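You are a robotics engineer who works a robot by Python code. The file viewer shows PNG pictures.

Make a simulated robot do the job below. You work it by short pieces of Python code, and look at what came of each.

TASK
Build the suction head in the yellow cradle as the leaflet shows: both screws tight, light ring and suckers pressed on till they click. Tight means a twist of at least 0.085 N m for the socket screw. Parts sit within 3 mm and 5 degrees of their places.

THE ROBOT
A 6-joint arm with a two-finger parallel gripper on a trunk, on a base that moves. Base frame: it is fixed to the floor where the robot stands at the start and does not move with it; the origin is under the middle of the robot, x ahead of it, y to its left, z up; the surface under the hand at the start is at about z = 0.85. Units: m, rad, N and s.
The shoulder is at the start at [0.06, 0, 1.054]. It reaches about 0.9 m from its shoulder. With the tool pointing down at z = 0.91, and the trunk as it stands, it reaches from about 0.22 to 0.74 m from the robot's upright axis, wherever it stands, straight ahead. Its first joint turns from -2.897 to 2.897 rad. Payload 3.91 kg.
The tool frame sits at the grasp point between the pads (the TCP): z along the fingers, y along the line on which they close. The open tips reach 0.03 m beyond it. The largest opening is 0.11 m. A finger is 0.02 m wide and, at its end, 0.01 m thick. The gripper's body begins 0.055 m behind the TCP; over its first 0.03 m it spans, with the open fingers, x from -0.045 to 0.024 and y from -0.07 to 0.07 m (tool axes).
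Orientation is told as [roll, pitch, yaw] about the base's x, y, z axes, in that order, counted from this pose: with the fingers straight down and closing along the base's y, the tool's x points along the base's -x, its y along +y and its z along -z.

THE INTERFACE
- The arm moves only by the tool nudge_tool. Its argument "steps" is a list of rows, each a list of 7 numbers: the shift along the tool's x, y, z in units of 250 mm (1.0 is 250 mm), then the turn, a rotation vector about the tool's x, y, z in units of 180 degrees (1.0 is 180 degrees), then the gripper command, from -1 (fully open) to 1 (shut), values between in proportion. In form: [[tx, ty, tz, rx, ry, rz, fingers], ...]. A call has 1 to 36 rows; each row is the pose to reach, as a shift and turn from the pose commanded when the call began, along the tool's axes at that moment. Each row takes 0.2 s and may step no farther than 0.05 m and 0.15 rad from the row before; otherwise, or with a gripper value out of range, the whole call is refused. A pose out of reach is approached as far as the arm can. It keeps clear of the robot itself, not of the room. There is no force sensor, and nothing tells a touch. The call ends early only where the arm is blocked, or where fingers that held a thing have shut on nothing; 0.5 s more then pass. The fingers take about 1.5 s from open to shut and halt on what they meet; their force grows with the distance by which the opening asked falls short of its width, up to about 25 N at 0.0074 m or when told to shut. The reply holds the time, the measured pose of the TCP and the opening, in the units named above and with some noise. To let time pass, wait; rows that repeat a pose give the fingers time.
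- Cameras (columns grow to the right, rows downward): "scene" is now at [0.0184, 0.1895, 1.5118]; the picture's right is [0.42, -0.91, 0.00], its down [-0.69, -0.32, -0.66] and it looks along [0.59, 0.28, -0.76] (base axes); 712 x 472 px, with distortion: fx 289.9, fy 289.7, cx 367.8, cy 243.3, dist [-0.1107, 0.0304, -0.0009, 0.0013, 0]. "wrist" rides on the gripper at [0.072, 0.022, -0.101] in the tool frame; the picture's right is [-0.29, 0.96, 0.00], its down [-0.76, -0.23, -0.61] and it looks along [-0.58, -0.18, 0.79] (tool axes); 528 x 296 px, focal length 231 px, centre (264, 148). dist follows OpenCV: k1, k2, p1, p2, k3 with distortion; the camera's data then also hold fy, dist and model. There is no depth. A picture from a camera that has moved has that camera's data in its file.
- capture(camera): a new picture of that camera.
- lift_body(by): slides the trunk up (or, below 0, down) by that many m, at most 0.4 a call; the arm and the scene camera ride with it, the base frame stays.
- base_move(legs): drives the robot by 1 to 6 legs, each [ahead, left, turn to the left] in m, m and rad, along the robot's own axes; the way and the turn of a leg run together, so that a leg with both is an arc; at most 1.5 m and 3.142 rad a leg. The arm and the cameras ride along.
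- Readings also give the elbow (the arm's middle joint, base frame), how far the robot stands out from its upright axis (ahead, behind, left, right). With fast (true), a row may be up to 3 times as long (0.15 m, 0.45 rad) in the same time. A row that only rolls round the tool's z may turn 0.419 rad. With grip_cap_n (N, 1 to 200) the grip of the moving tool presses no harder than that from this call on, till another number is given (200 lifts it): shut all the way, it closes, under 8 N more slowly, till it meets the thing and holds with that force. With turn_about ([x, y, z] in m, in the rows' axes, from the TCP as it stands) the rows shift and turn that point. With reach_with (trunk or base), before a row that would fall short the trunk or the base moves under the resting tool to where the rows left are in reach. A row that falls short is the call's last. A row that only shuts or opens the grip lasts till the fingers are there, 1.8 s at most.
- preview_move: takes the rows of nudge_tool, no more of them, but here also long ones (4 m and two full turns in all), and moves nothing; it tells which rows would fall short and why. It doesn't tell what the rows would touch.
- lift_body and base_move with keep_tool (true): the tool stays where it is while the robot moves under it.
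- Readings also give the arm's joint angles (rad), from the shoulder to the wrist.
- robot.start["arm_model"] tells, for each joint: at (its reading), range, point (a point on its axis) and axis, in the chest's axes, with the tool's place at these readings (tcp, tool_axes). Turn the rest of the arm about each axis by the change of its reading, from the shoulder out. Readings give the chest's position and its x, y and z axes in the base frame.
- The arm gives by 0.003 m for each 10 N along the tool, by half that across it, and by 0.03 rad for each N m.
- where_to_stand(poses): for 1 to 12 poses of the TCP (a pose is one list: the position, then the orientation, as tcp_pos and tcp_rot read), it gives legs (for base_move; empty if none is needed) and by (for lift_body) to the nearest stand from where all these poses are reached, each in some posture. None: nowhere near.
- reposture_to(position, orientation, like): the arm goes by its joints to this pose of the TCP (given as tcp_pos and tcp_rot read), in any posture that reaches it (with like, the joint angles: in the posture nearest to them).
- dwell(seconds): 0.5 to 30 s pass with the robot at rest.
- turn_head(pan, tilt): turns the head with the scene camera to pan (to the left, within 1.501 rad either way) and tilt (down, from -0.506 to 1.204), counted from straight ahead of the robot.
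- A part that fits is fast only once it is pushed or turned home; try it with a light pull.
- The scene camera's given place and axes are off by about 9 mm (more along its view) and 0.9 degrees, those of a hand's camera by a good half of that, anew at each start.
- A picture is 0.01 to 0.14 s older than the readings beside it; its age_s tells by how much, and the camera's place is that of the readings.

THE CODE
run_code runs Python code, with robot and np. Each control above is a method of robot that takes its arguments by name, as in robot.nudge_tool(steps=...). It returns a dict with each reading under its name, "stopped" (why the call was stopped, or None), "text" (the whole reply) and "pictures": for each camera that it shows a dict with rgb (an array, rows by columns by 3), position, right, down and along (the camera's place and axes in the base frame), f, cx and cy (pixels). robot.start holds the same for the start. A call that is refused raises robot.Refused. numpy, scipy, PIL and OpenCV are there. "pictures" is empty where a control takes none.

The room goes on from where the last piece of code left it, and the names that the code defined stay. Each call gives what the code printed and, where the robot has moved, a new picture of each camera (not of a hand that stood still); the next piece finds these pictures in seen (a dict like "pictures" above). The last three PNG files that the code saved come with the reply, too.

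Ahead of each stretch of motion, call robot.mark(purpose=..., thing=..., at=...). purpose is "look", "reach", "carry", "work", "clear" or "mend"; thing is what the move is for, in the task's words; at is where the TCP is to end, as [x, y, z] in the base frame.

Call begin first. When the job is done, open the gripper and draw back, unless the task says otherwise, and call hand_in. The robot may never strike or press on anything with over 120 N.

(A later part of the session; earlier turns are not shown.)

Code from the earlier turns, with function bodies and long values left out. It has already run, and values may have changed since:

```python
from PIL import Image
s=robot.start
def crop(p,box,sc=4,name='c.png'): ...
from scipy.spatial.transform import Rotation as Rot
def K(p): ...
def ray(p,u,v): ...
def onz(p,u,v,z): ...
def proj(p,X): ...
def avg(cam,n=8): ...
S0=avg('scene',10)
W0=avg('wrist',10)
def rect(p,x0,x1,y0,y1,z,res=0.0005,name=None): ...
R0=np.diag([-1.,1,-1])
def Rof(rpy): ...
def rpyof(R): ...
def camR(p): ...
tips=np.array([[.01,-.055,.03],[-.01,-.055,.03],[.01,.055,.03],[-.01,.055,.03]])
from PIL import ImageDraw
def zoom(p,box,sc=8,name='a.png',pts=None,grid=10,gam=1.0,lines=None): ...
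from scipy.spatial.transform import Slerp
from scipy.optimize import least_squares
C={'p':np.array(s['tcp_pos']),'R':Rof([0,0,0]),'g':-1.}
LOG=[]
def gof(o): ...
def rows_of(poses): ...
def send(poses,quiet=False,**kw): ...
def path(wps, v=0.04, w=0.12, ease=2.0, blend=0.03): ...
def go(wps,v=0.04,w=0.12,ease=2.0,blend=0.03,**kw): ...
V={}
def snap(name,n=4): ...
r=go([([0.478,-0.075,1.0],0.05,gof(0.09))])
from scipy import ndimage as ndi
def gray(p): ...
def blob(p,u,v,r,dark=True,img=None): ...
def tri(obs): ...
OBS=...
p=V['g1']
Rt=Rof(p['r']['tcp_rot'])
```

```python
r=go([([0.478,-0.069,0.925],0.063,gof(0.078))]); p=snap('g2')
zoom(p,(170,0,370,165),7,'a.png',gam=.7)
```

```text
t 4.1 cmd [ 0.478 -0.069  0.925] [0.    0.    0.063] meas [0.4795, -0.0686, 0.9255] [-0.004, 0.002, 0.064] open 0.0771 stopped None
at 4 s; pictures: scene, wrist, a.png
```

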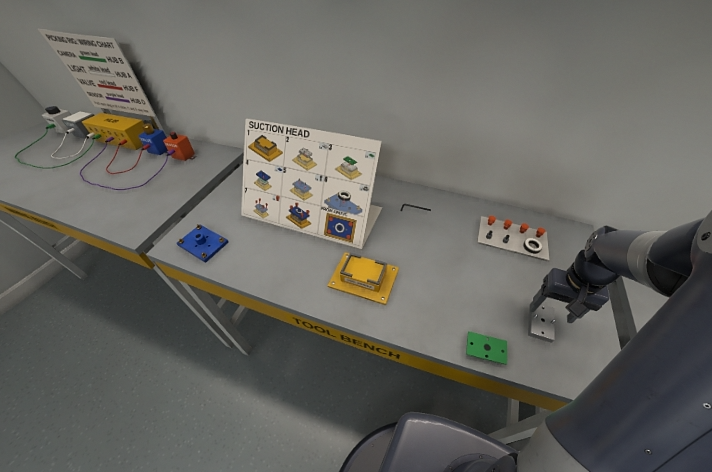

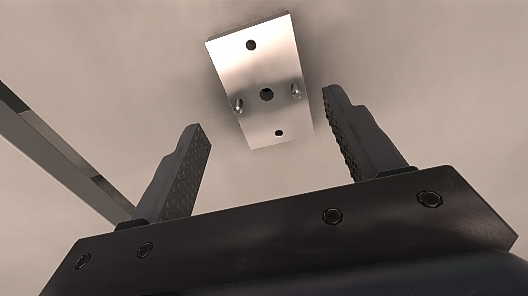

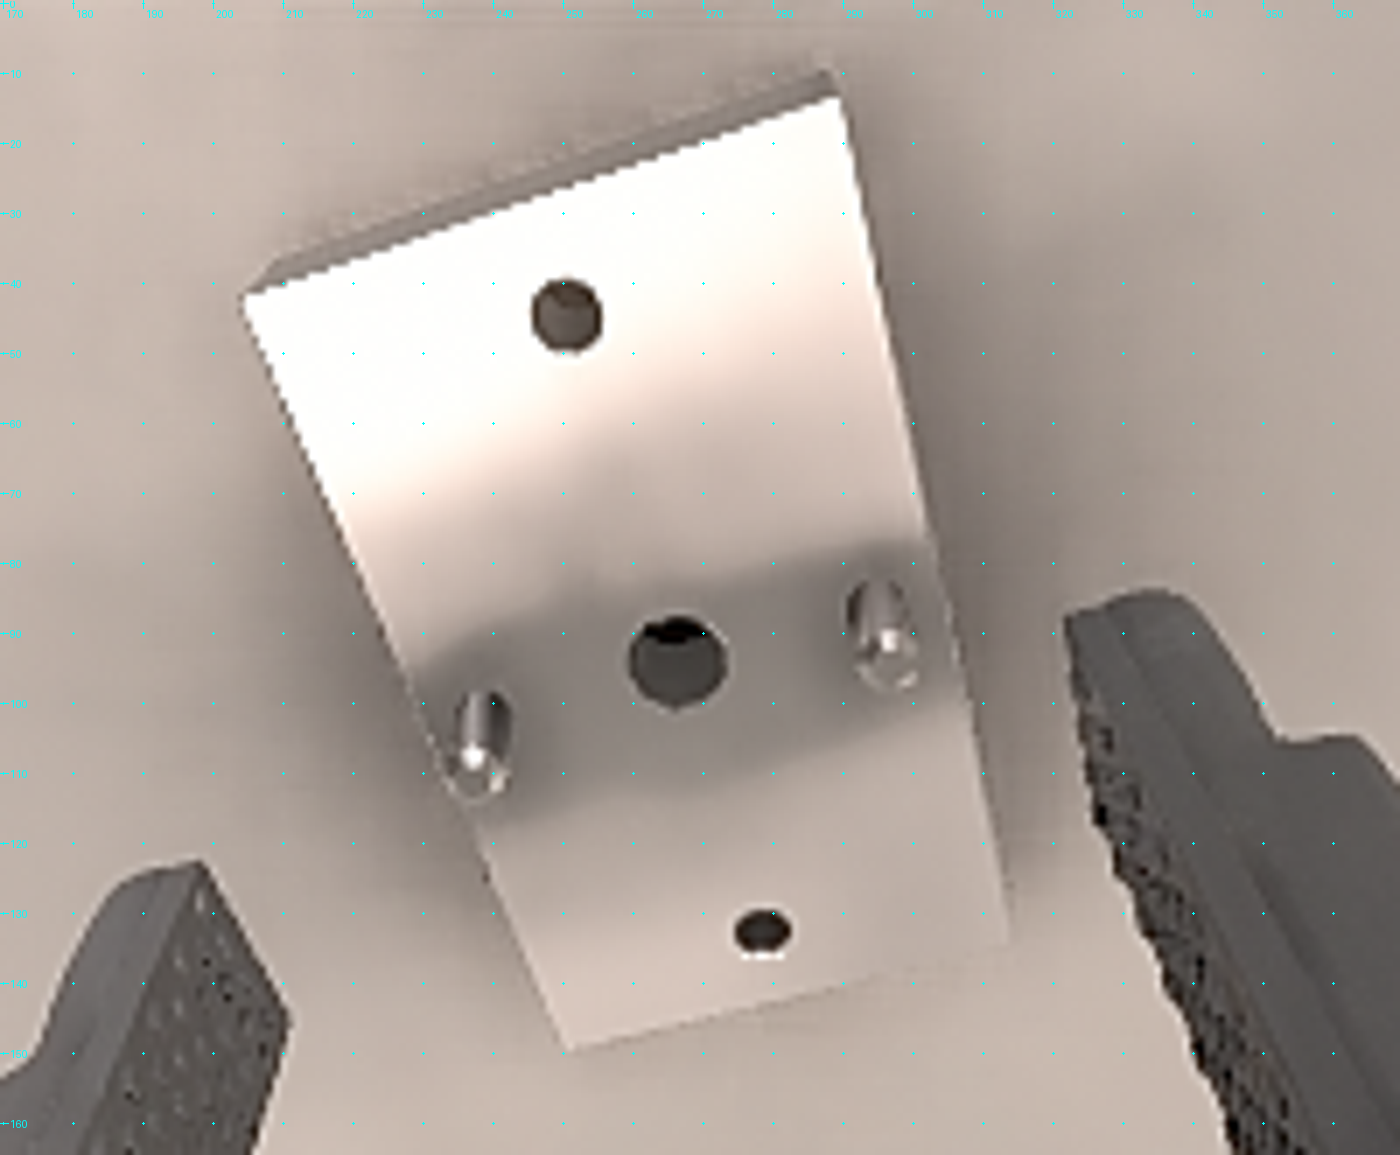

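```python
for n,uv,r_ in [('gA',(250.5,44.5),8),('gC',(266.3,94),10),('gB',(278.5,132.5),7)]: OBS.append(('g2',n,blob(V['g2'],*uv,r_)))
OBS+=[('g2','g1',np.array([204,41.8])),('g2','g3',np.array([251,149.8])),('g2','g4',np.array([313.8,134.2])),('g1','g1',np.array([226,21.])),('g1','g3',np.array([259.2,107.5])),('g1','g4',np.array([308,92.8]))]
FING=[(0.1099,[(175.3,128.7),(189.7,150.3),(350.3,79.7),(353,109.3)]),(0.0901,[(188.9,124.9),(202.7,147.2),(332.5,84.7),(336.2,114)]),(0.0771,[(198.2,122.4),(211,145),(321.3,87.5),(325.6,116.7)])]
def nominal():
    ts=[];Rs=[]
    for e in [dict(r=s,cam=s['pictures']['wrist'])]+LOG:
        if not e['cam']: continue
        Rt=Rof(e['r']['tcp_rot']); ts.append(Rt.T@(e['cam']['position']-e['r']['tcp_pos'])); Rs.append(Rt.T@camR(e['cam']))
    return np.mean(ts,0),Rot.from_matrix(np.array(Rs)).mean().as_matrix(),np.std(ts,0)
tN,RN,sd=nominal(); print(tN,RN.T,sd)
def toolpose(p):
    Rc=Rot.from_matrix(camR(p)).as_matrix(); Rt=Rc@RN.T; return p['position']-Rt@tN,Rt
F=231.1
def pj(Xt,tc,Rc):
    c=(np.atleast_2d(Xt)-tc)@Rc; return c[:,:2]/c[:,2:]*F+[263.5,147.5]
CAL={}
def calib(sp=0.0003,sr=0.001,verbose=True):
    names=sorted({o[1] for o in OBS}); views=sorted({o[0] for o in OBS})
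    X0=[tri([(V[v],uv) for v,m,uv in OBS if m==n])[0] for n in names]
    TP={v:toolpose(V[v]) for v in views}
    def un(x): return tN+x[:3],RN@Rot.from_rotvec(x[3:6]).as_matrix(),x[6],x[7],x[8:8+3*len(names)].reshape(-1,3),x[8+3*len(names):].reshape(-1,6)
    def res(x):
        tc,Rc,wx,dy,X,D=un(x); r=[x[:3]/.004,x[3:6]/.007,[(wx-.01)/.0005,dy/.0005],(D[:,:3]/sp).ravel(),(D[:,3:]/sr).ravel()]
        for o,uv in FING:
            h=o/2+dy; r.append(((pj([[wx,-h,.03],[-wx,-h,.03],[wx,h,.03],[-wx,h,.03]],tc,Rc)-uv)/.4).ravel())
        DR=Rot.from_rotvec(D[:,3:]).as_matrix()
        for v,n,uv in OBS:
            i=views.index(v); t,R=TP[v]; r.append((pj((X[names.index(n)]-t-D[i,:3])@(DR[i]@R),tc,Rc)[0]-uv)/.25)
        return np.concatenate(r)
    x0=np.r_[np.zeros(6),.01,0,np.ravel(X0),np.zeros(6*len(views))]
    o=least_squares(res,x0,x_scale=.001); tc,Rc,wx,dy,X,D=un(o.x); sdv=np.sqrt(np.diag(np.linalg.inv(o.jac.T@o.jac)))
    CAL.update(tc=tc,Rc=Rc,X=dict(zip(names,X)),D=dict(zip(views,D)))
    print('cost',o.cost*2,'dof',len(o.fun)-len(x0),'d',o.x[:8],'sd',sdv[:8])
    if verbose:
        for i,n in enumerate(names): print(n,X[i],sdv[8+3*i:11+3*i])
        for v,d in zip(views,D): print(v,d)
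def cam(p):
    if isinstance(p,str): p=V[p]
    t,R=toolpose(p); Rc=R@CAL['Rc']
    return dict(rgb=p['rgb'],position=t+R@CAL['tc'],right=Rc[:,0],down=Rc[:,1],along=Rc[:,2],f=F,cx=263.5,cy=147.5,t=t,R=R)
calib()
c=cam('g2'); print(c['t'],rpyof(c['R']))
zt=CAL['X']['gC'][2]
for uv in [(204,41.8),(289.5,13.3),(313.8,134.2),(251,149.8)]: print(onz(c,*uv,zt))
X=onz(c,289.5,13.3,zt)
for h in (.010,.012,.014,.016,.018): print(h,proj(c,X-[0,0,h]),proj(cam('w0'),X-[0,0,h]))
```

```text
[ 0.0728  0.0218 -0.1003] [[-0.2919  0.9564  0.0005]
 [-0.7589 -0.2313 -0.6088]
 [-0.5822 -0.1781  0.7933]] [0. 0. 0.]
cost 34.08013965350939 dof 36 d [-0.0013  0.0011  0.0049 -0.0064  0.0021  0.0019  0.0097  0.0003] sd [0.0006 0.0004 0.0009 0.0021 0.0022 0.0015 0.0001 0.0003]
g1 [ 0.4359 -0.0972  0.8563] [0.0007 0.0008 0.003 ]
g3 [ 0.5249 -0.0888  0.8646] [0.0014 0.0006 0.0022]
g4 [ 0.5204 -0.0344  0.8653] [0.0014 0.0004 0.0023]
gA [ 0.4432 -0.0669  0.863 ] [0.0007 0.0004 0.0024]
gB [ 0.5132 -0.0624  0.8639] [0.0013 0.0004 0.0023]
gC [ 0.4783 -0.0647  0.8634] [0.0011 0.0004 0.0025]
g1 [ 0.0002  0.0008  0.      0.0011 -0.0003  0.    ]
g2 [-0.0002 -0.0006  0.     -0.0004  0.0001 -0.    ]
w0 [-0.     -0.0001 -0.     -0.0004  0.0001 -0.0002]
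[ 0.4802 -0.0674  0.9248] [-0.0052  0.0025  0.0653]
[ 0.4348 -0.0945  0.8634]
[ 0.4316 -0.0391  0.8634]
[ 0.522  -0.0337  0.8634]
[ 0.5261 -0.0883  0.8634]
0.01 [[288.1362  10.8352]] [[320.9762  69.13  ]]
0.012 [[287.8811  10.3741]] [[320.7618  68.7549]]
0.014 [[287.6315   9.923 ]] [[320.549   68.3826]]
0.016 [[287.3871   9.4813]] [[320.3378  68.013 ]]
0.018 [[287.1478   9.0489]] [[320.1282  67.6461]]
at 4 s; pictures: none, as the robot has not moved
```

```python
AM=s['arm_model']
def fk(r,q=None):
    q=r['joint angles'] if q is None else q
    T=np.eye(3);t=np.zeros(3)
    for i in range(7):
        a=np.array(AM['axis'][i])
        if not a.any(): continue
        Ri=Rot.from_rotvec(a/np.linalg.norm(a)*(q[i]-AM['at'][i])).as_matrix(); pt=np.array(AM['point'][i])
        t=t+T@(pt-Ri@pt); T=T@Ri
    Rch=Rot.from_matrix(np.array(r['chest axes']).T).as_matrix()
    return np.array(r['chest position'])+Rch@(t+T@AM['tcp']), Rch@T@Rot.from_matrix(np.array(AM['tool_axes']).T).as_matrix()
def cmp(names):
  for n in names:
    p=V[n];t,R=toolpose(p);tf,Rf=fk(p['r'])
    print(n,'\n cmd',p['cmd']['p'],rpyof(p['cmd']['R']),'\n tcp',p['r']['tcp_pos'],p['r']['tcp_rot'],'\n cam',t,rpyof(R),'\n fk ',tf,rpyof(Rf),p['age_s'])
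cmp(V)
print(seen['wrist']['position'],V['g2']['position'],r['pictures'].keys())
```

```text
w0 
 cmd [ 0.3319 -0.1206  1.181 ] [0. 0. 0.] 
 tcp [0.3319, -0.1206, 1.181] [-0.001, 0.001, 0.0] 
 cam [ 0.3319 -0.1206  1.181 ] [-0.001  0.001  0.   ] 
 fk  [ 0.3315 -0.1229  1.1798] [ 0.0002  0.0004 -0.0001] 0.036
g1 
 cmd [ 0.478 -0.075  1.   ] [0.   0.   0.05] 
 tcp [0.4786, -0.0766, 0.9997] [0.005, -0.001, 0.049] 
 cam [ 0.4795 -0.0758  0.9996] [0.0045 0.0022 0.0499] 
 fk  [ 0.4779 -0.0774  0.9979] [0.0032 0.0023 0.0464] 0.047
g2 
 cmd [ 0.478 -0.069  0.925] [0.    0.    0.063] 
 tcp [0.4795, -0.0686, 0.9255] [-0.004, 0.002, 0.064] 
 cam [ 0.4802 -0.0674  0.9248] [-0.0052  0.0025  0.0653] 
 fk  [ 0.4782 -0.0693  0.9252] [-0.0049  0.0032  0.0643] 0.029
[ 0.4064 -0.0499  1.0252] [ 0.4064 -0.0499  1.0252] dict_keys([])
at 4 s; pictures: none, as the robot has not moved
```

```python
def nominal():
    global tN,RN,FKB
    ts=[];Rs=[];fb=[]
    for p in V.values():
        Rt=Rof(p['r']['tcp_rot']); ts.append(Rt.T@(p['position']-p['r']['tcp_pos'])); Rs.append(Rt.T@camR(p)); fb.append(fk(p['r'])[0]-p['r']['tcp_pos'])
    tN=np.mean(ts+[[.072,.022,-.101]]*3,0); RN=Rot.from_matrix(np.array(Rs)).mean().as_matrix(); FKB=np.mean(fb,0)
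    print('nominal',tN,np.std(ts,0),'fk bias',FKB,np.std(fb,0))
def campose(p):
    Rc=Rot.from_matrix(camR(p)).as_matrix(); Rt=Rc@RN.T; return p['position']-Rt@tN,Rt
def toolpose(p):
    t,R=campose(p); tf,Rf=fk(p['r'])
    return (t+np.array(p['r']['tcp_pos']))/2, Rot.from_matrix(np.array([R,Rf,Rof(p['r']['tcp_rot'])])).mean().as_matrix()
def grip(g,**kw): return send([(C['p'],C['R'],g)],**kw)
r=go([([0.4775,-0.065,0.8835],0.062,None)],v=0.02); snap('g3')
print(toolpose(V['g3'])[0])
zoom(V['g3'],(170,10,370,185),6,'a.png',gam=.7)
```

```text
t 5.4 cmd [ 0.4775 -0.065   0.8835] [0.    0.    0.062] meas [0.4784, -0.0662, 0.882] [-0.004, 0.002, 0.064] open 0.0771 stopped None
[ 0.4779 -0.0659  0.8826]
at 5 s; pictures: scene, wrist, a.png
```

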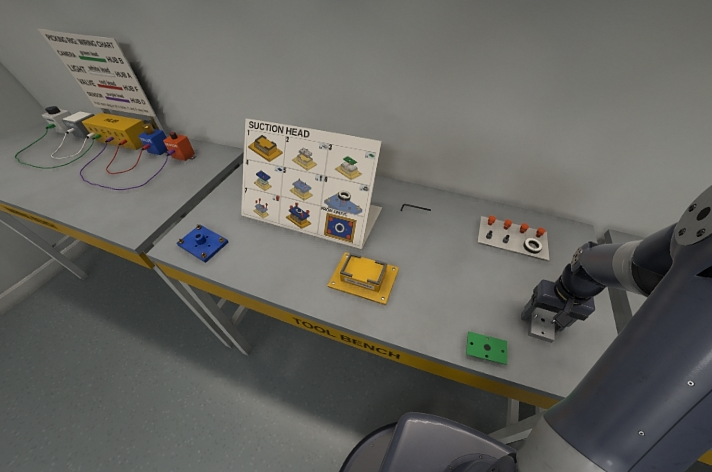

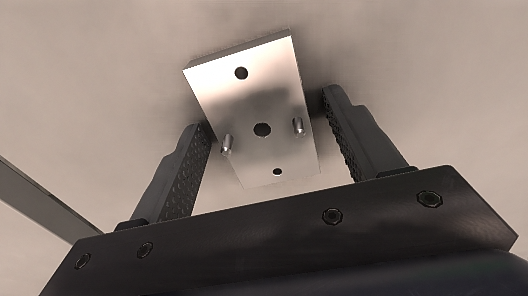

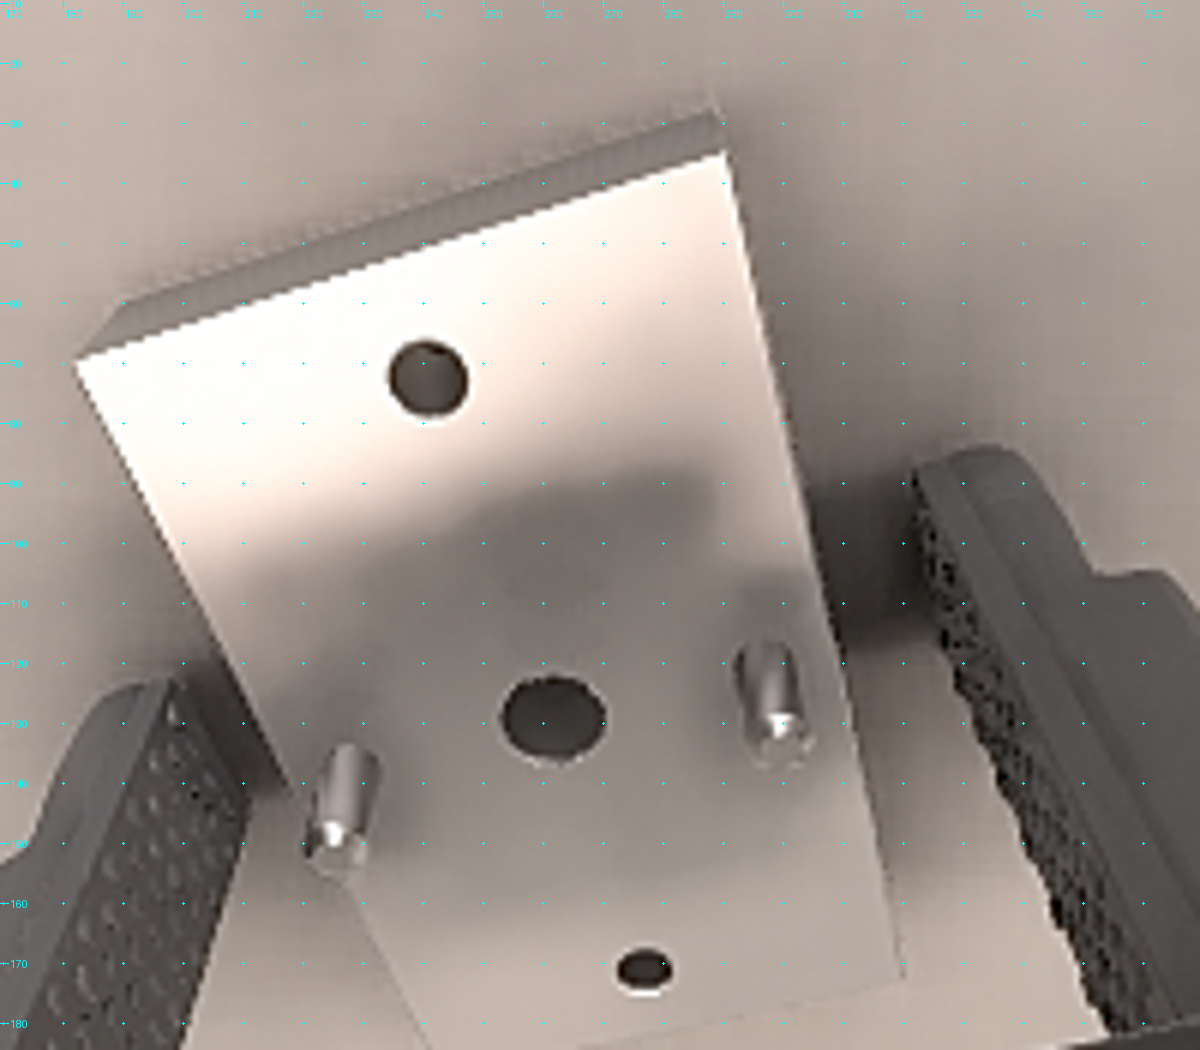

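```python
for n,uv,r_ in [('gA',(241,72.5),10),('gC',(261.7,129.3),12),('gB',(277,171),7)]: OBS.append(('g3',n,blob(V['g3'],*uv,r_)))
OBS=[o for o in OBS if o[1] not in('g1','g3','g4')]
nominal(); calib(sp=.0004)
r=grip(gof(0.04)); snap('g4')
c=cam('g3'); zt=CAL['X']['gC'][2]
for uv in [(182,69.8),(290.3,34.5),(320.5,172.7)]: print(onz(c,*uv,zt))
X=onz(c,290.3,34.5,zt);X2=onz(c,182,69.8,zt)
for h in (.010,.012,.014,.016): print(h,proj(c,X-[0,0,h]),proj(c,X2-[0,0,h]))
zoom(V['g4'],(170,10,370,195),6,'a.png',gam=.7)
```

```text
nominal [ 0.0723  0.0222 -0.1007] [0.0007 0.0004 0.0008] fk bias [-0.0011 -0.0009 -0.0005] [0.0006 0.0009 0.0011]
cost 26.235238195572215 dof 39 d [-0.001   0.0012  0.0052 -0.0074 -0.001   0.0025  0.0097  0.0004] sd [0.0006 0.0004 0.0009 0.002  0.0021 0.0015 0.0001 0.0003]
gA [ 0.4423 -0.0678  0.8646] [0.0008 0.0004 0.0021]
gB [ 0.5124 -0.0635  0.8645] [0.0011 0.0004 0.0016]
gC [ 0.4776 -0.0657  0.864 ] [0.0009 0.0004 0.0018]
g1 [ 0.0002  0.0008  0.0001  0.0006 -0.0001  0.    ]
g2 [-0.0001 -0.0009 -0.0001 -0.0003  0.0001  0.    ]
g3 [-0.      0.0002  0.      0.     -0.     -0.    ]
w0 [ 0.     -0.0001 -0.     -0.0002 -0.     -0.0001]
t 6.2 cmd [ 0.4775 -0.065   0.8835] [0.    0.    0.062] meas [0.4772, -0.0666, 0.8835] [-0.002, -0.003, 0.064] open 0.0558 stopped None
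[ 0.4346 -0.0962  0.864 ]
[ 0.431  -0.0414  0.864 ]
[ 0.521  -0.0353  0.864 ]
0.01 [[288.54    29.8607]] [[187.3679  63.2682]]
0.012 [[288.2173  29.01  ]] [[188.3594  62.0616]]
0.014 [[287.9033  28.1825]] [[189.3261  60.8854]]
0.016 [[287.5979  27.3774]] [[190.2687  59.7383]]
at 6 s; pictures: scene, wrist, a.png
```

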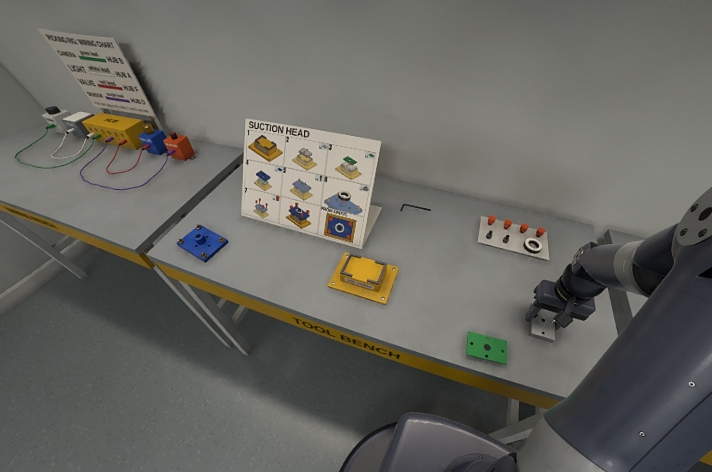

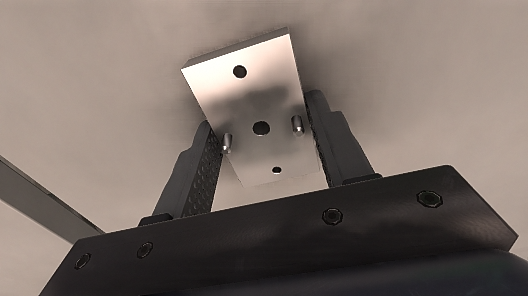

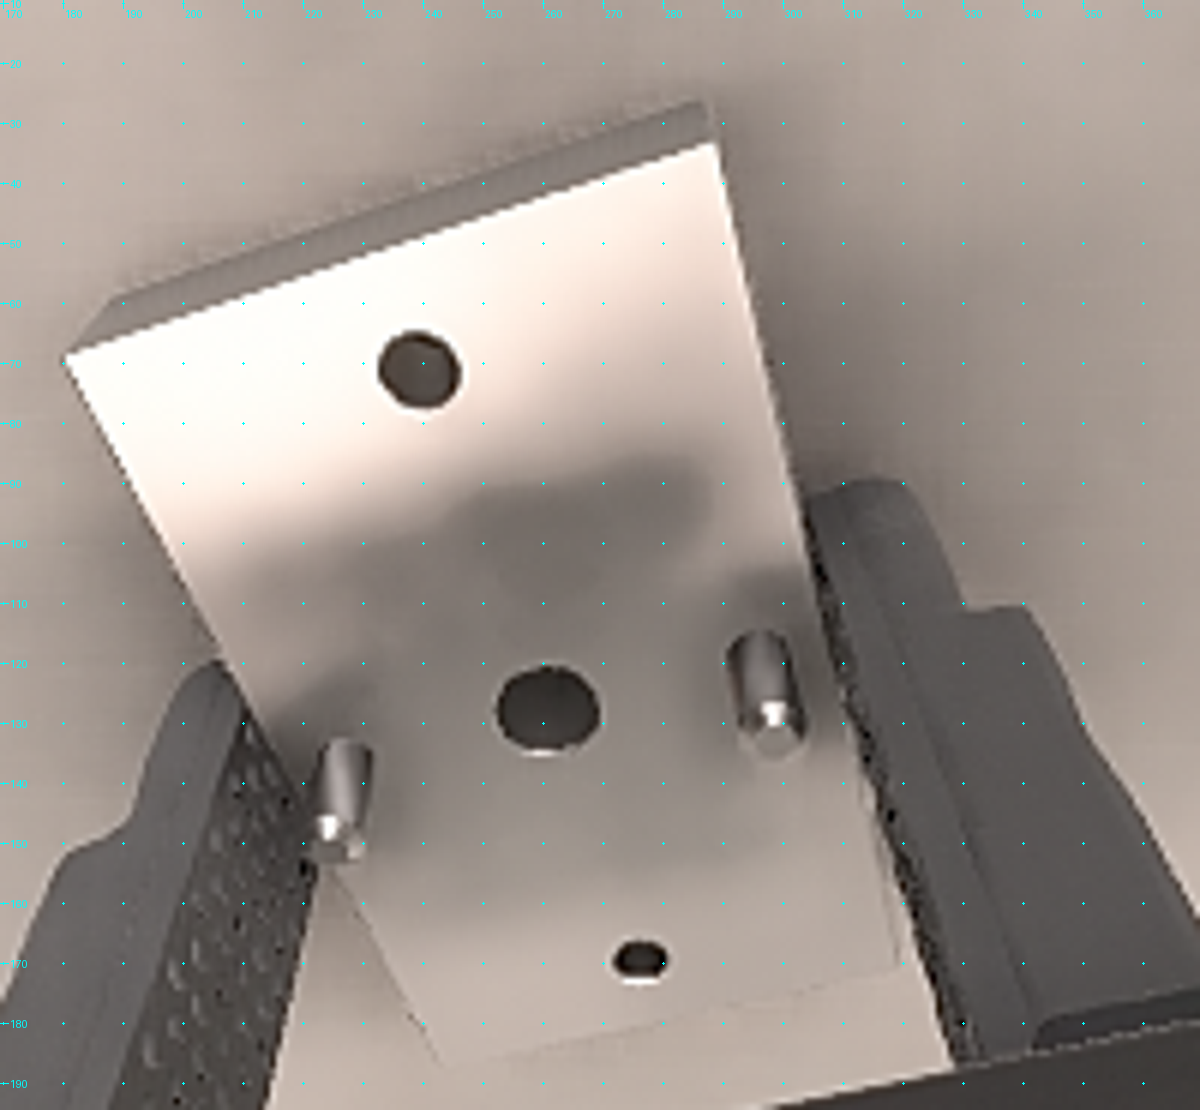

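```python
robot.mark(purpose='carry',thing='grey base block into the yellow cradle',at=[0.417,0.395,0.925])
r=go([([0.4775,-0.06,0.95],0.07,None),([0.475,0.29,0.995],0.55,None)]); snap('c1')
zoom(V['c1'],(290,0,528,170),6,'a.png',gam=.7)
zoom(S0,(320,240,410,315),12,'b.png')
```

```text
t 7.8 cmd [0.475 0.29  0.995] [0.   0.   0.55] meas [0.4784, 0.0487, 0.9608] [-0.002, 0.002, 0.225] open 0.0397 stopped stopped in row 6: the held thing left the tool; the commanded pose is now the measured one
t: 7.8
tcp_pos: [0.4784, 0.0487, 0.9608]
tcp_rot: [-0.002, 0.002, 0.225]
opening: 0.0397
joint angles: [-0.117, 0.538, 0.0, 1.637, -0.002, 0.97, -0.105]
elbow: [0.2204, 0.0184, 1.3823]
joints allow a turn about the tool's z of: [2.967, -2.793]
trunk travel left (down, up): [-0.494, 0.096]
robot x, y, heading: [0.0008, -0.0018, -0.002]
stands out: [0.526, 0.296, 0.296, 0.296]
chest position: [0.0, 0.0008, 1.0544]
chest axes: [[1.0, -0.0001, -0.0007], [0.0001, 1.0, -0.0005], [0.0007, 0.0005, 1.0]]
head pan, tilt: [0.433, 0.855]
stopped in row 6: the held thing left the tool; the commanded pose is now the measured one
at 8 s; pictures: scene, wrist, a.png, b.png
```

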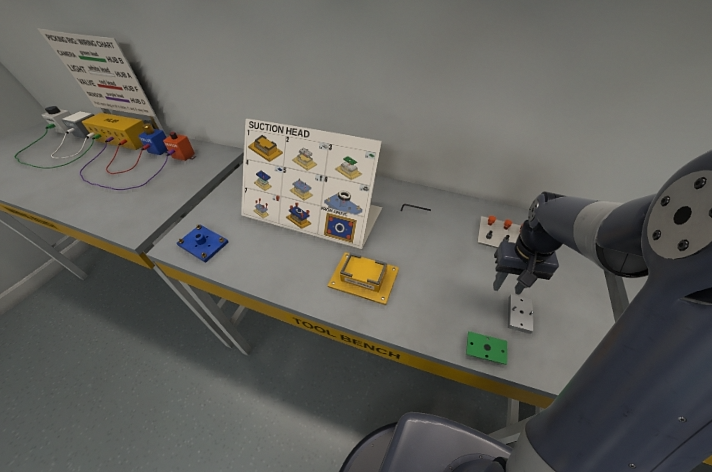

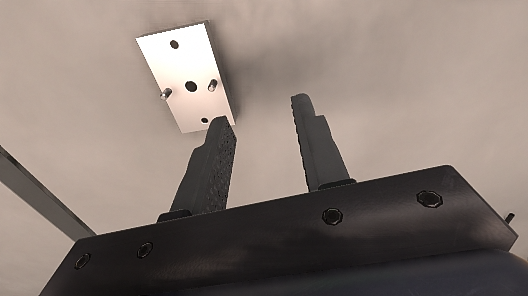

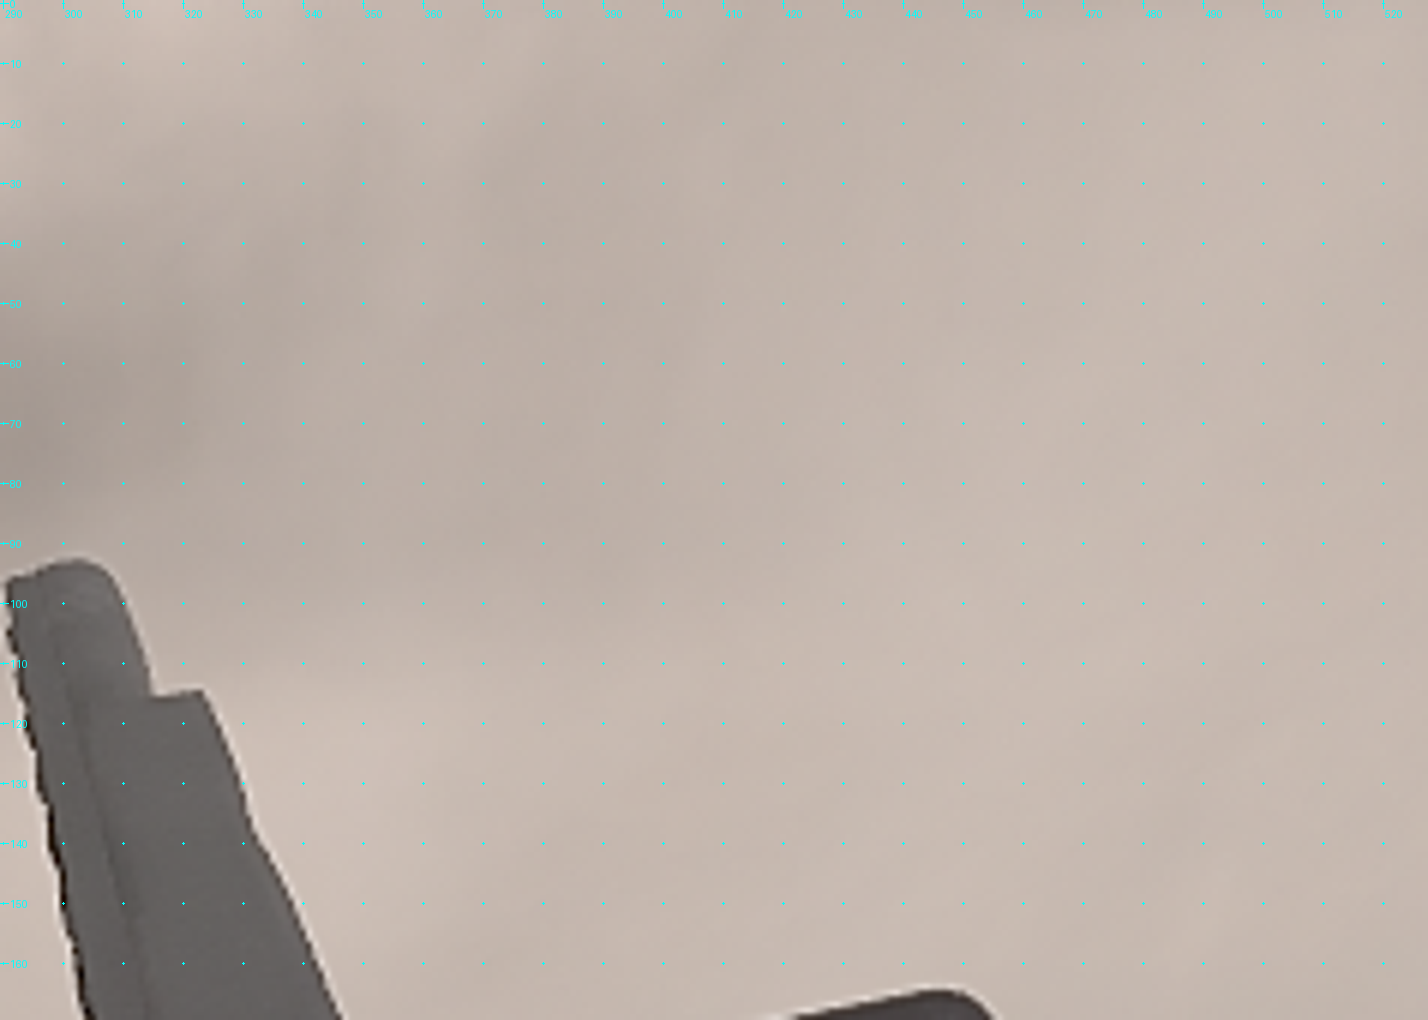

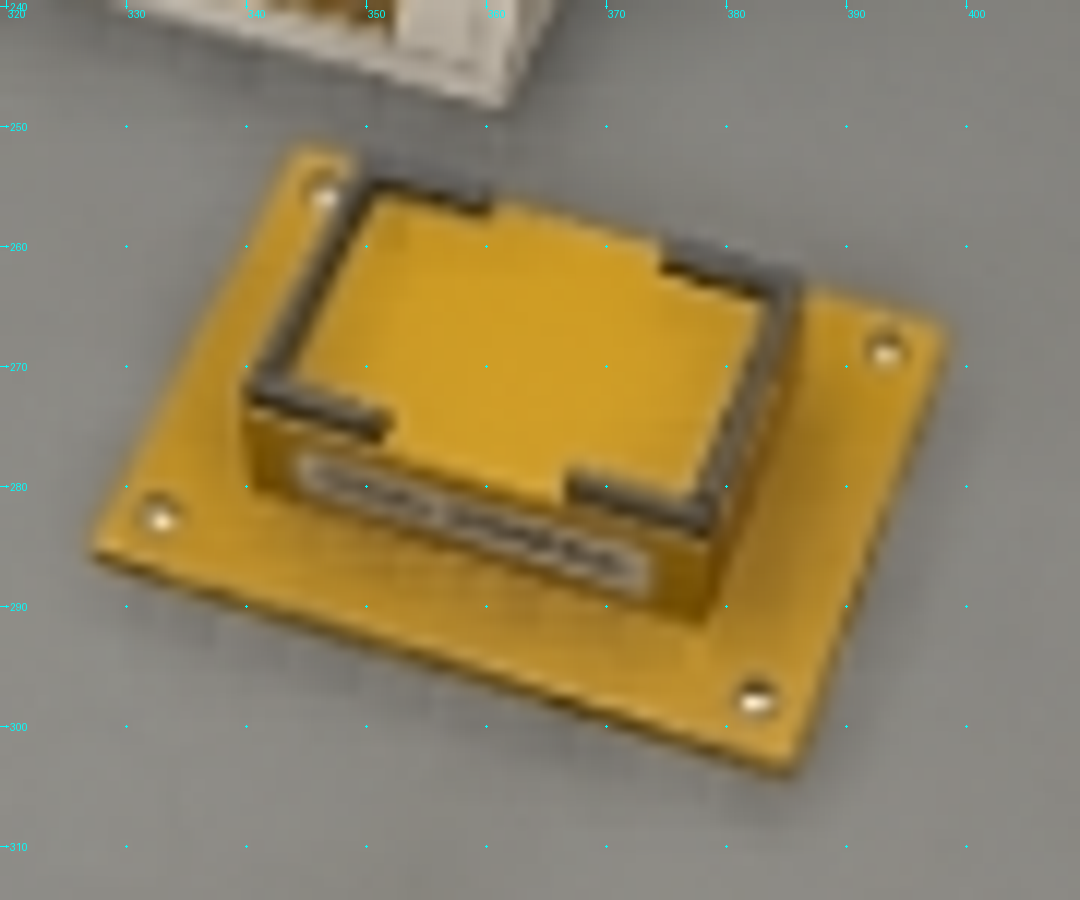

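```python
V['d1']=V.pop('c1')
t,R=toolpose(V['d1']); C['p'],C['R'],C['g']=t,R,gof(0.04); V['d1']['cmd']=dict(C)
cmp(['g3','g4','d1'])
c=cam('d1')
for n,uv,r_ in [('hA',(174,44),7),('hC',(191,86),9),('hB',(204.5,120),5)]:
    b=blob(c,*uv,r_); OBS.append(('d1',n,b)); print(n,b,onz(c,*b,0.864))
zoom(V['d1'],(120,10,340,160),6,'a.png',gam=.7)
zoom(V['g4'],(190,80,340,170),9,'b.png',gam=.5)
```

```text
g3 
 cmd [ 0.4775 -0.065   0.8835] [0.    0.    0.062] 
 tcp [0.4784, -0.0662, 0.882] [-0.004, 0.002, 0.064] 
 cam [ 0.4777 -0.0662  0.8825] [-0.0046  0.0029  0.0653] 
 fk  [ 0.4764 -0.0661  0.8833] [-0.0057  0.0035  0.0663] 0.035
g4 
 cmd [ 0.4775 -0.065   0.8835] [0.    0.    0.062] 
 tcp [0.4772, -0.0666, 0.8835] [-0.002, -0.003, 0.064] 
 cam [ 0.4772 -0.0664  0.8837] [-0.002  -0.004   0.0646] 
 fk  [ 0.4769 -0.067   0.8843] [-0.0026 -0.0054  0.0643] 0.038
d1 
 cmd [0.478  0.0489 0.9617] [-0.0013  0.0034  0.2235] 
 tcp [0.4784, 0.0487, 0.9608] [-0.002, 0.002, 0.225] 
 cam [0.478  0.0489 0.9617] [-0.0013  0.0034  0.2235] 
 fk  [0.4766 0.049  0.9616] [-0.0013  0.0042  0.2229] 0.044
hA [173.9051  44.0925] [ 0.445  -0.0183  0.864 ]
hC [190.643   86.0015] [ 0.4799 -0.0143  0.864 ]
hB [204.1674 119.9001] [ 0.5147 -0.0104  0.864 ]
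at 8 s; pictures: a.png, b.png
```

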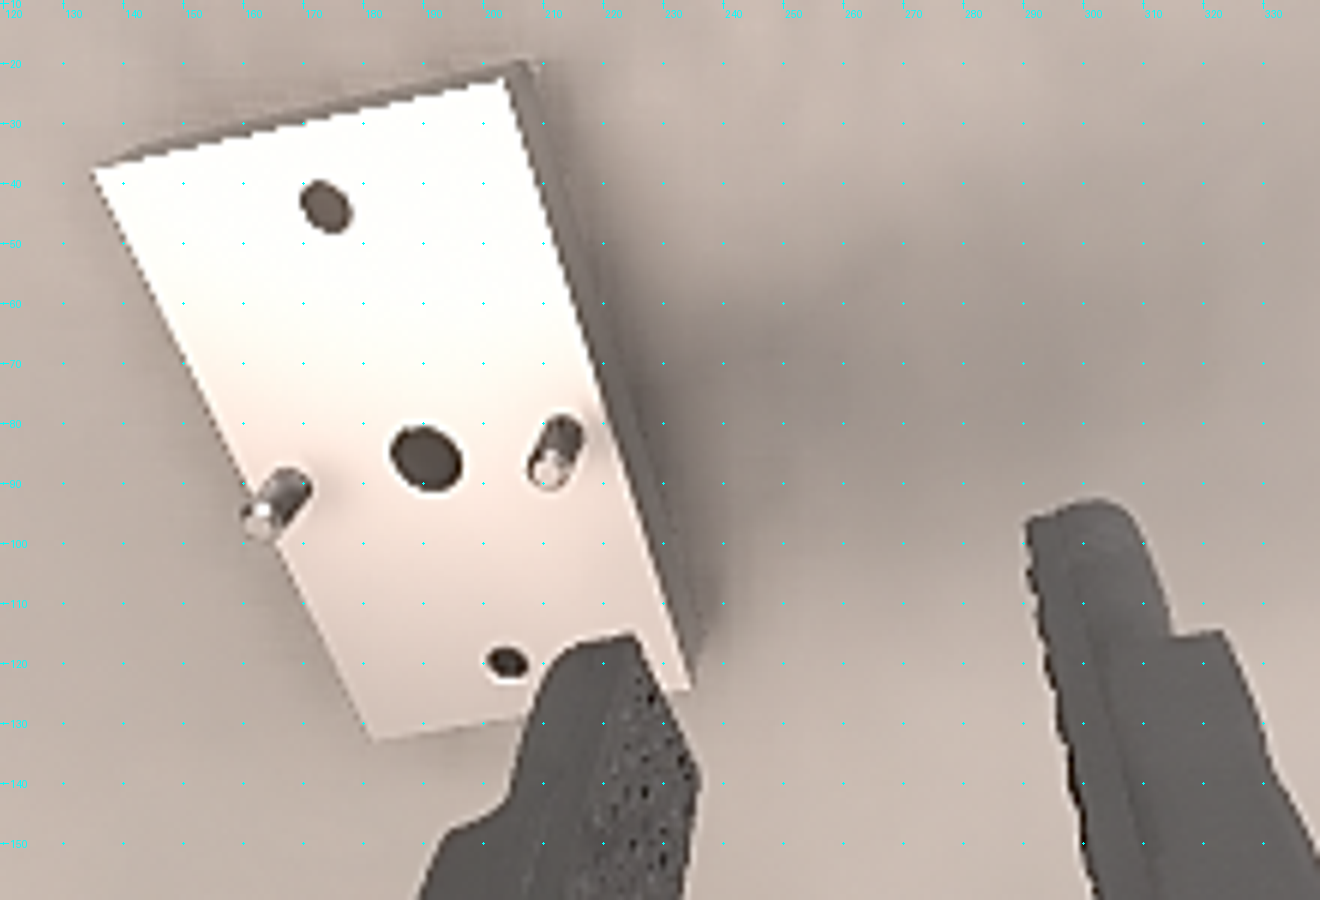

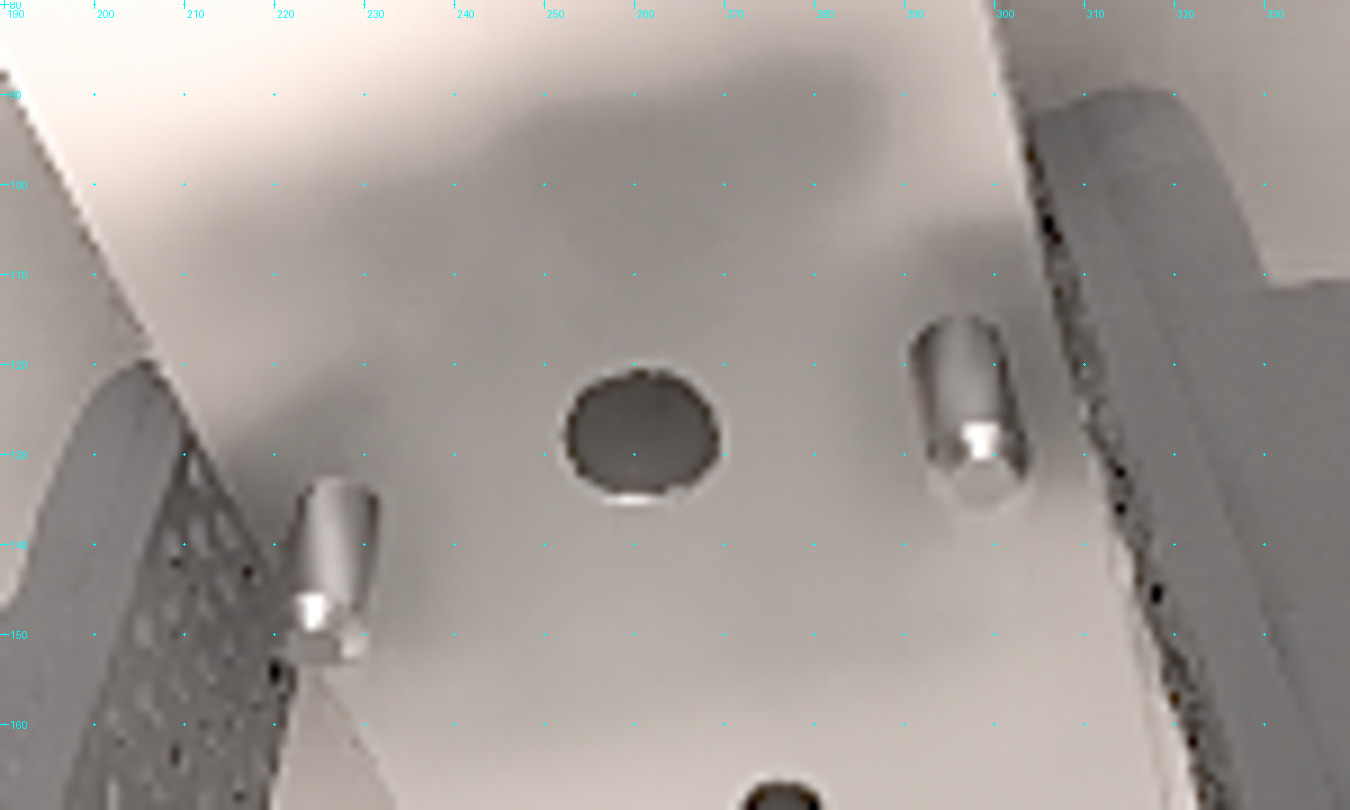

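```python
for z in (.016,.018,.02,.022,.024,.03): print(z,pj([.0097,-.0283,z],CAL['tc'],CAL['Rc']))
FING.append((0.0397,[(225.2,115.1),(236.3,138.4),(290.2,96.2),(np.nan,np.nan)]))
_send=send
def send(poses,quiet=False,**kw):
    r=_send(poses,quiet,**kw)
    if r['stopped'] and 'measured' in r['stopped']: C['p'],C['R']=np.array(r['tcp_pos']),Rof(r['tcp_rot'])
    return r
robot.mark(purpose='mend',thing='grey base block',at=[0.48,-0.014,0.881])
r=go([([0.4795,-0.0138,0.925],0.112,gof(0.078))],v=0.03); snap('d2')
zoom(V['d2'],(170,0,370,165),7,'a.png',gam=.7)
```

```text
0.016 [[209.3947 130.1973]]
0.018 [[210.0301 128.3004]]
0.02 [[210.6507 126.4472]]
0.022 [[211.2572 124.6364]]
0.024 [[211.85   122.8665]]
0.03 [[213.5506 117.7889]]
t 9.2 cmd [ 0.4795 -0.0138  0.925 ] [0.    0.    0.112] meas [0.4781, -0.0129, 0.9236] [-0.002, 0.0, 0.115] open 0.0776 stopped None
at 9 s; pictures: scene, wrist, a.png
```

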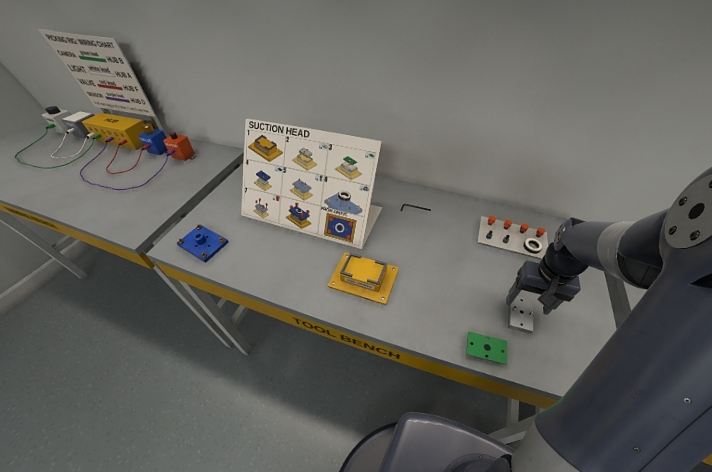

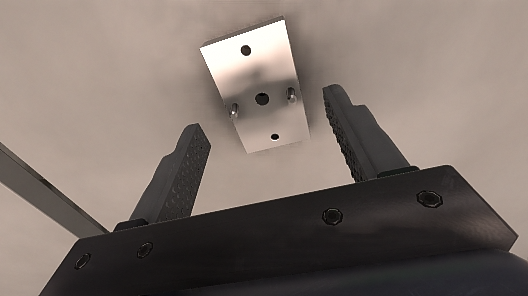

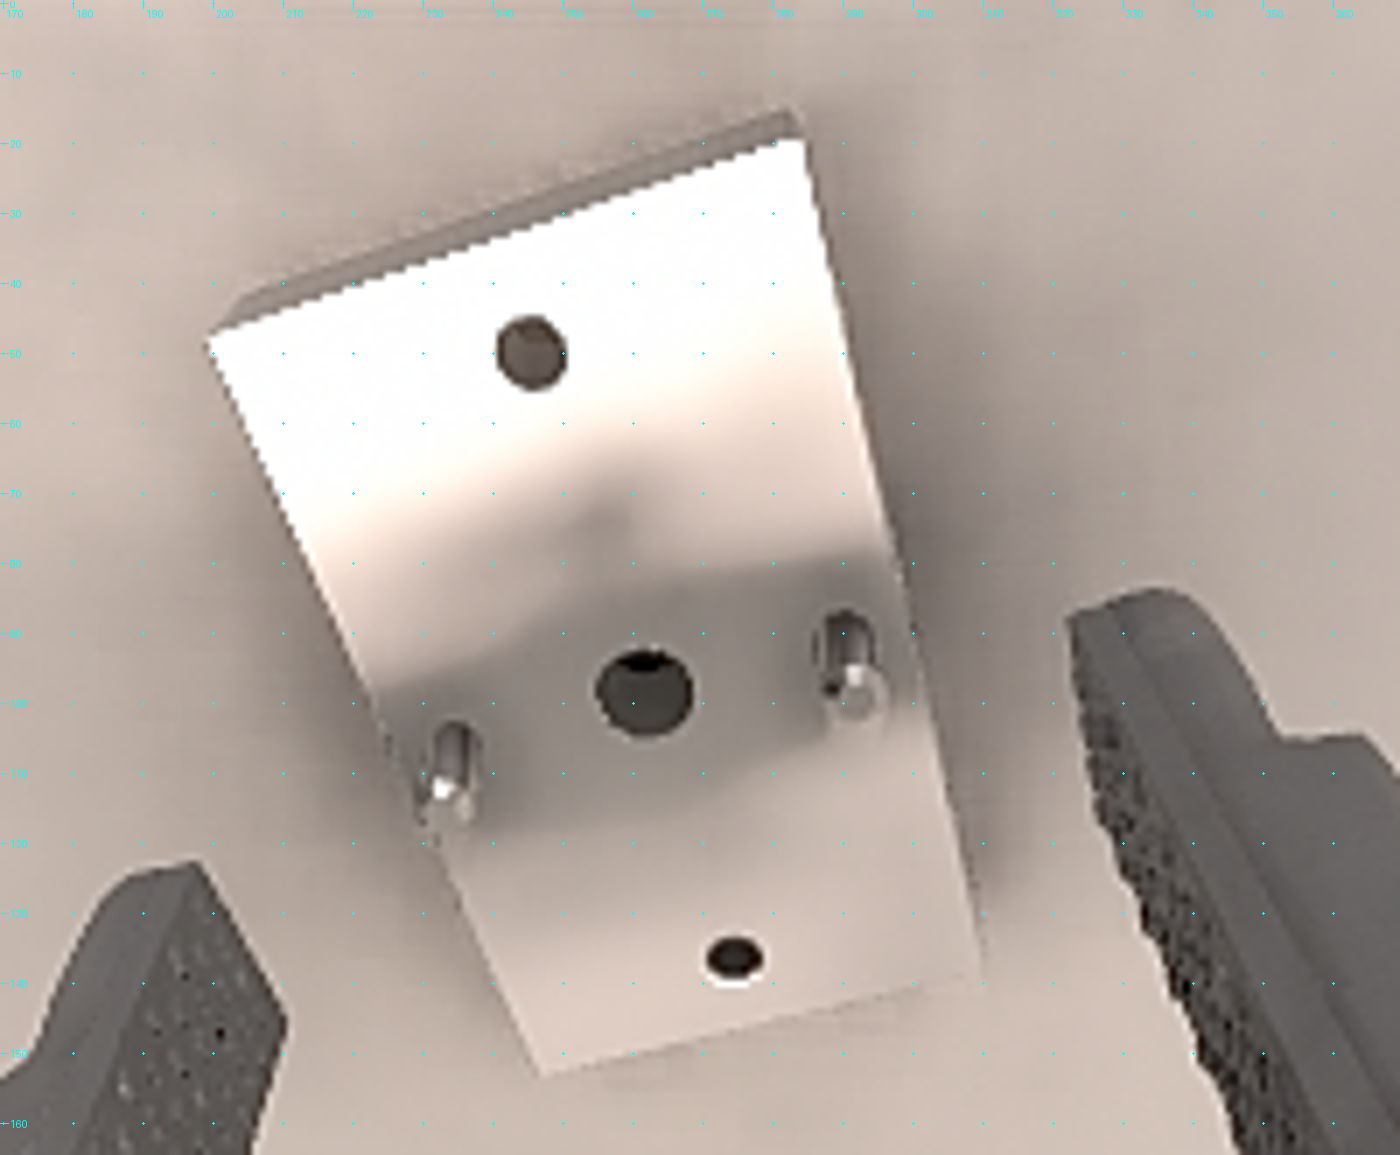

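```python
FING[-1]=(0.0397,[(225.2,115.1),(236.3,138.4),(290.2,96.2),tuple(pj([-.0097,.0202,.03],CAL['tc'],CAL['Rc'])[0])])
for n,uv,r_ in [('hA',(245.5,50),8),('hC',(261.7,98.5),10),('hB',(274.5,136.3),7)]: OBS.append(('d2',n,blob(V['d2'],*uv,r_)))
nominal();calib(sp=.0004); cmp(['d2'])
c=cam('d1'); zt=CAL['X']['hC'][2]; X=onz(c,203.7,22.3,zt)
for h in (.012,.014,.016): print(h,proj(c,X-[0,0,h]))
```

```text
nominal [ 0.0722  0.0222 -0.101 ] [0.0008 0.0004 0.0009] fk bias [-0.0009 -0.0007 -0.    ] [0.0007 0.0008 0.001 ]
cost 39.134345825435545 dof 50 d [-0.0004  0.0013  0.0044 -0.0072 -0.0012  0.0027  0.0097  0.0007] sd [0.0004 0.0003 0.0006 0.002  0.002  0.0014 0.0001 0.0002]
gA [ 0.4417 -0.0676  0.8656] [0.0006 0.0004 0.0019]
gB [ 0.5118 -0.0633  0.8654] [0.001  0.0003 0.0014]
gC [ 0.4769 -0.0656  0.865 ] [0.0008 0.0003 0.0016]
hA [ 0.443  -0.0167  0.8684] [0.0007 0.0007 0.0024]
hB [ 0.5112 -0.0089  0.8688] [0.0014 0.0005 0.0022]
hC [ 0.4772 -0.0128  0.8686] [0.0011 0.0006 0.0023]
d1 [-0.0004  0.0001 -0.0002  0.0001  0.0003 -0.0002]
d2 [ 0.0004 -0.0001  0.0002 -0.     -0.0001  0.    ]
g1 [ 0.0002  0.0007  0.      0.0006 -0.0001 -0.    ]
g2 [-0.0001 -0.0009 -0.0001 -0.0003  0.0001  0.    ]
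g3 [-0.0001  0.0003  0.      0.     -0.     -0.    ]
w0 [ 0.0001 -0.0001  0.     -0.0003 -0.0001 -0.0002]
d2 
 cmd [ 0.4795 -0.0138  0.925 ] [0.    0.    0.112] 
 tcp [0.4781, -0.0129, 0.9236] [-0.002, 0.0, 0.115] 
 cam [ 0.4788 -0.013   0.9234] [-0.0017 -0.0001  0.1154] 
 fk  [ 0.4781 -0.0138  0.9239] [-0.0017 -0.0006  0.1152] 0.05
0.012 [[206.924   19.4762]]
0.014 [[207.4283  19.0346]]
0.016 [[207.9238  18.6006]]
at 9 s; pictures: none, as the robot has not moved
```

```python
c=cam('d2'); X=onz(c,*blob(c,261.7,98.5,10),0.8653); d=X+[0,0,0.017]-c['t']; print(X,d)
r=go([(C['p']+d,0.111,None)],v=0.02); snap('d3')
r=grip(1.0); snap('d4'); print(r['text'])
a=zoom(V['d3'],(170,10,370,195),4,None,gam=.7);b=zoom(V['d4'],(170,10,370,195),4,None,gam=.7)
def side(ims,name='a.png'):
    im=Image.new('RGB',(sum(i.width for i in ims),max(i.height for i in ims)));x=0
    for i in ims: im.paste(i,(x,0));x+=i.width
    im.save(name)
side([a,b])
```

```text
[ 0.4782 -0.0129  0.8653] [-0.0006  0.0001 -0.0411]
t 10.6 cmd [ 0.4789 -0.0137  0.8839] [0.    0.    0.111] meas [0.4778, -0.0141, 0.8845] [-0.004, 0.0, 0.115] open 0.0776 stopped None
t 11.7 cmd [ 0.4789 -0.0137  0.8839] [0.    0.    0.111] meas [0.4776, -0.0139, 0.8844] [-0.005, 0.003, 0.11] open 0.056 stopped None
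t: 11.7
tcp_pos: [0.4776, -0.0139, 0.8844]
tcp_rot: [-0.005, 0.003, 0.11]
opening: 0.056
joint angles: [0.033, 0.689, 0.0, 1.693, -0.005, 0.759, -0.14]
elbow: [0.2662, -0.009, 1.3543]
joints allow a turn about the tool's z of: [3.142, -2.793]
trunk travel left (down, up): [-0.494, 0.096]
robot x, y, heading: [0.0008, -0.0018, -0.002]
stands out: [0.526, 0.296, 0.296, 0.296]
chest position: [0.0002, 0.0008, 1.0543]
chest axes: [[1.0, 0.0, -0.0009], [0.0, 1.0, -0.0004], [0.0009, 0.0004, 1.0]]
head pan, tilt: [0.433, 0.855]
at 12 s; pictures: scene, wrist, a.png
```

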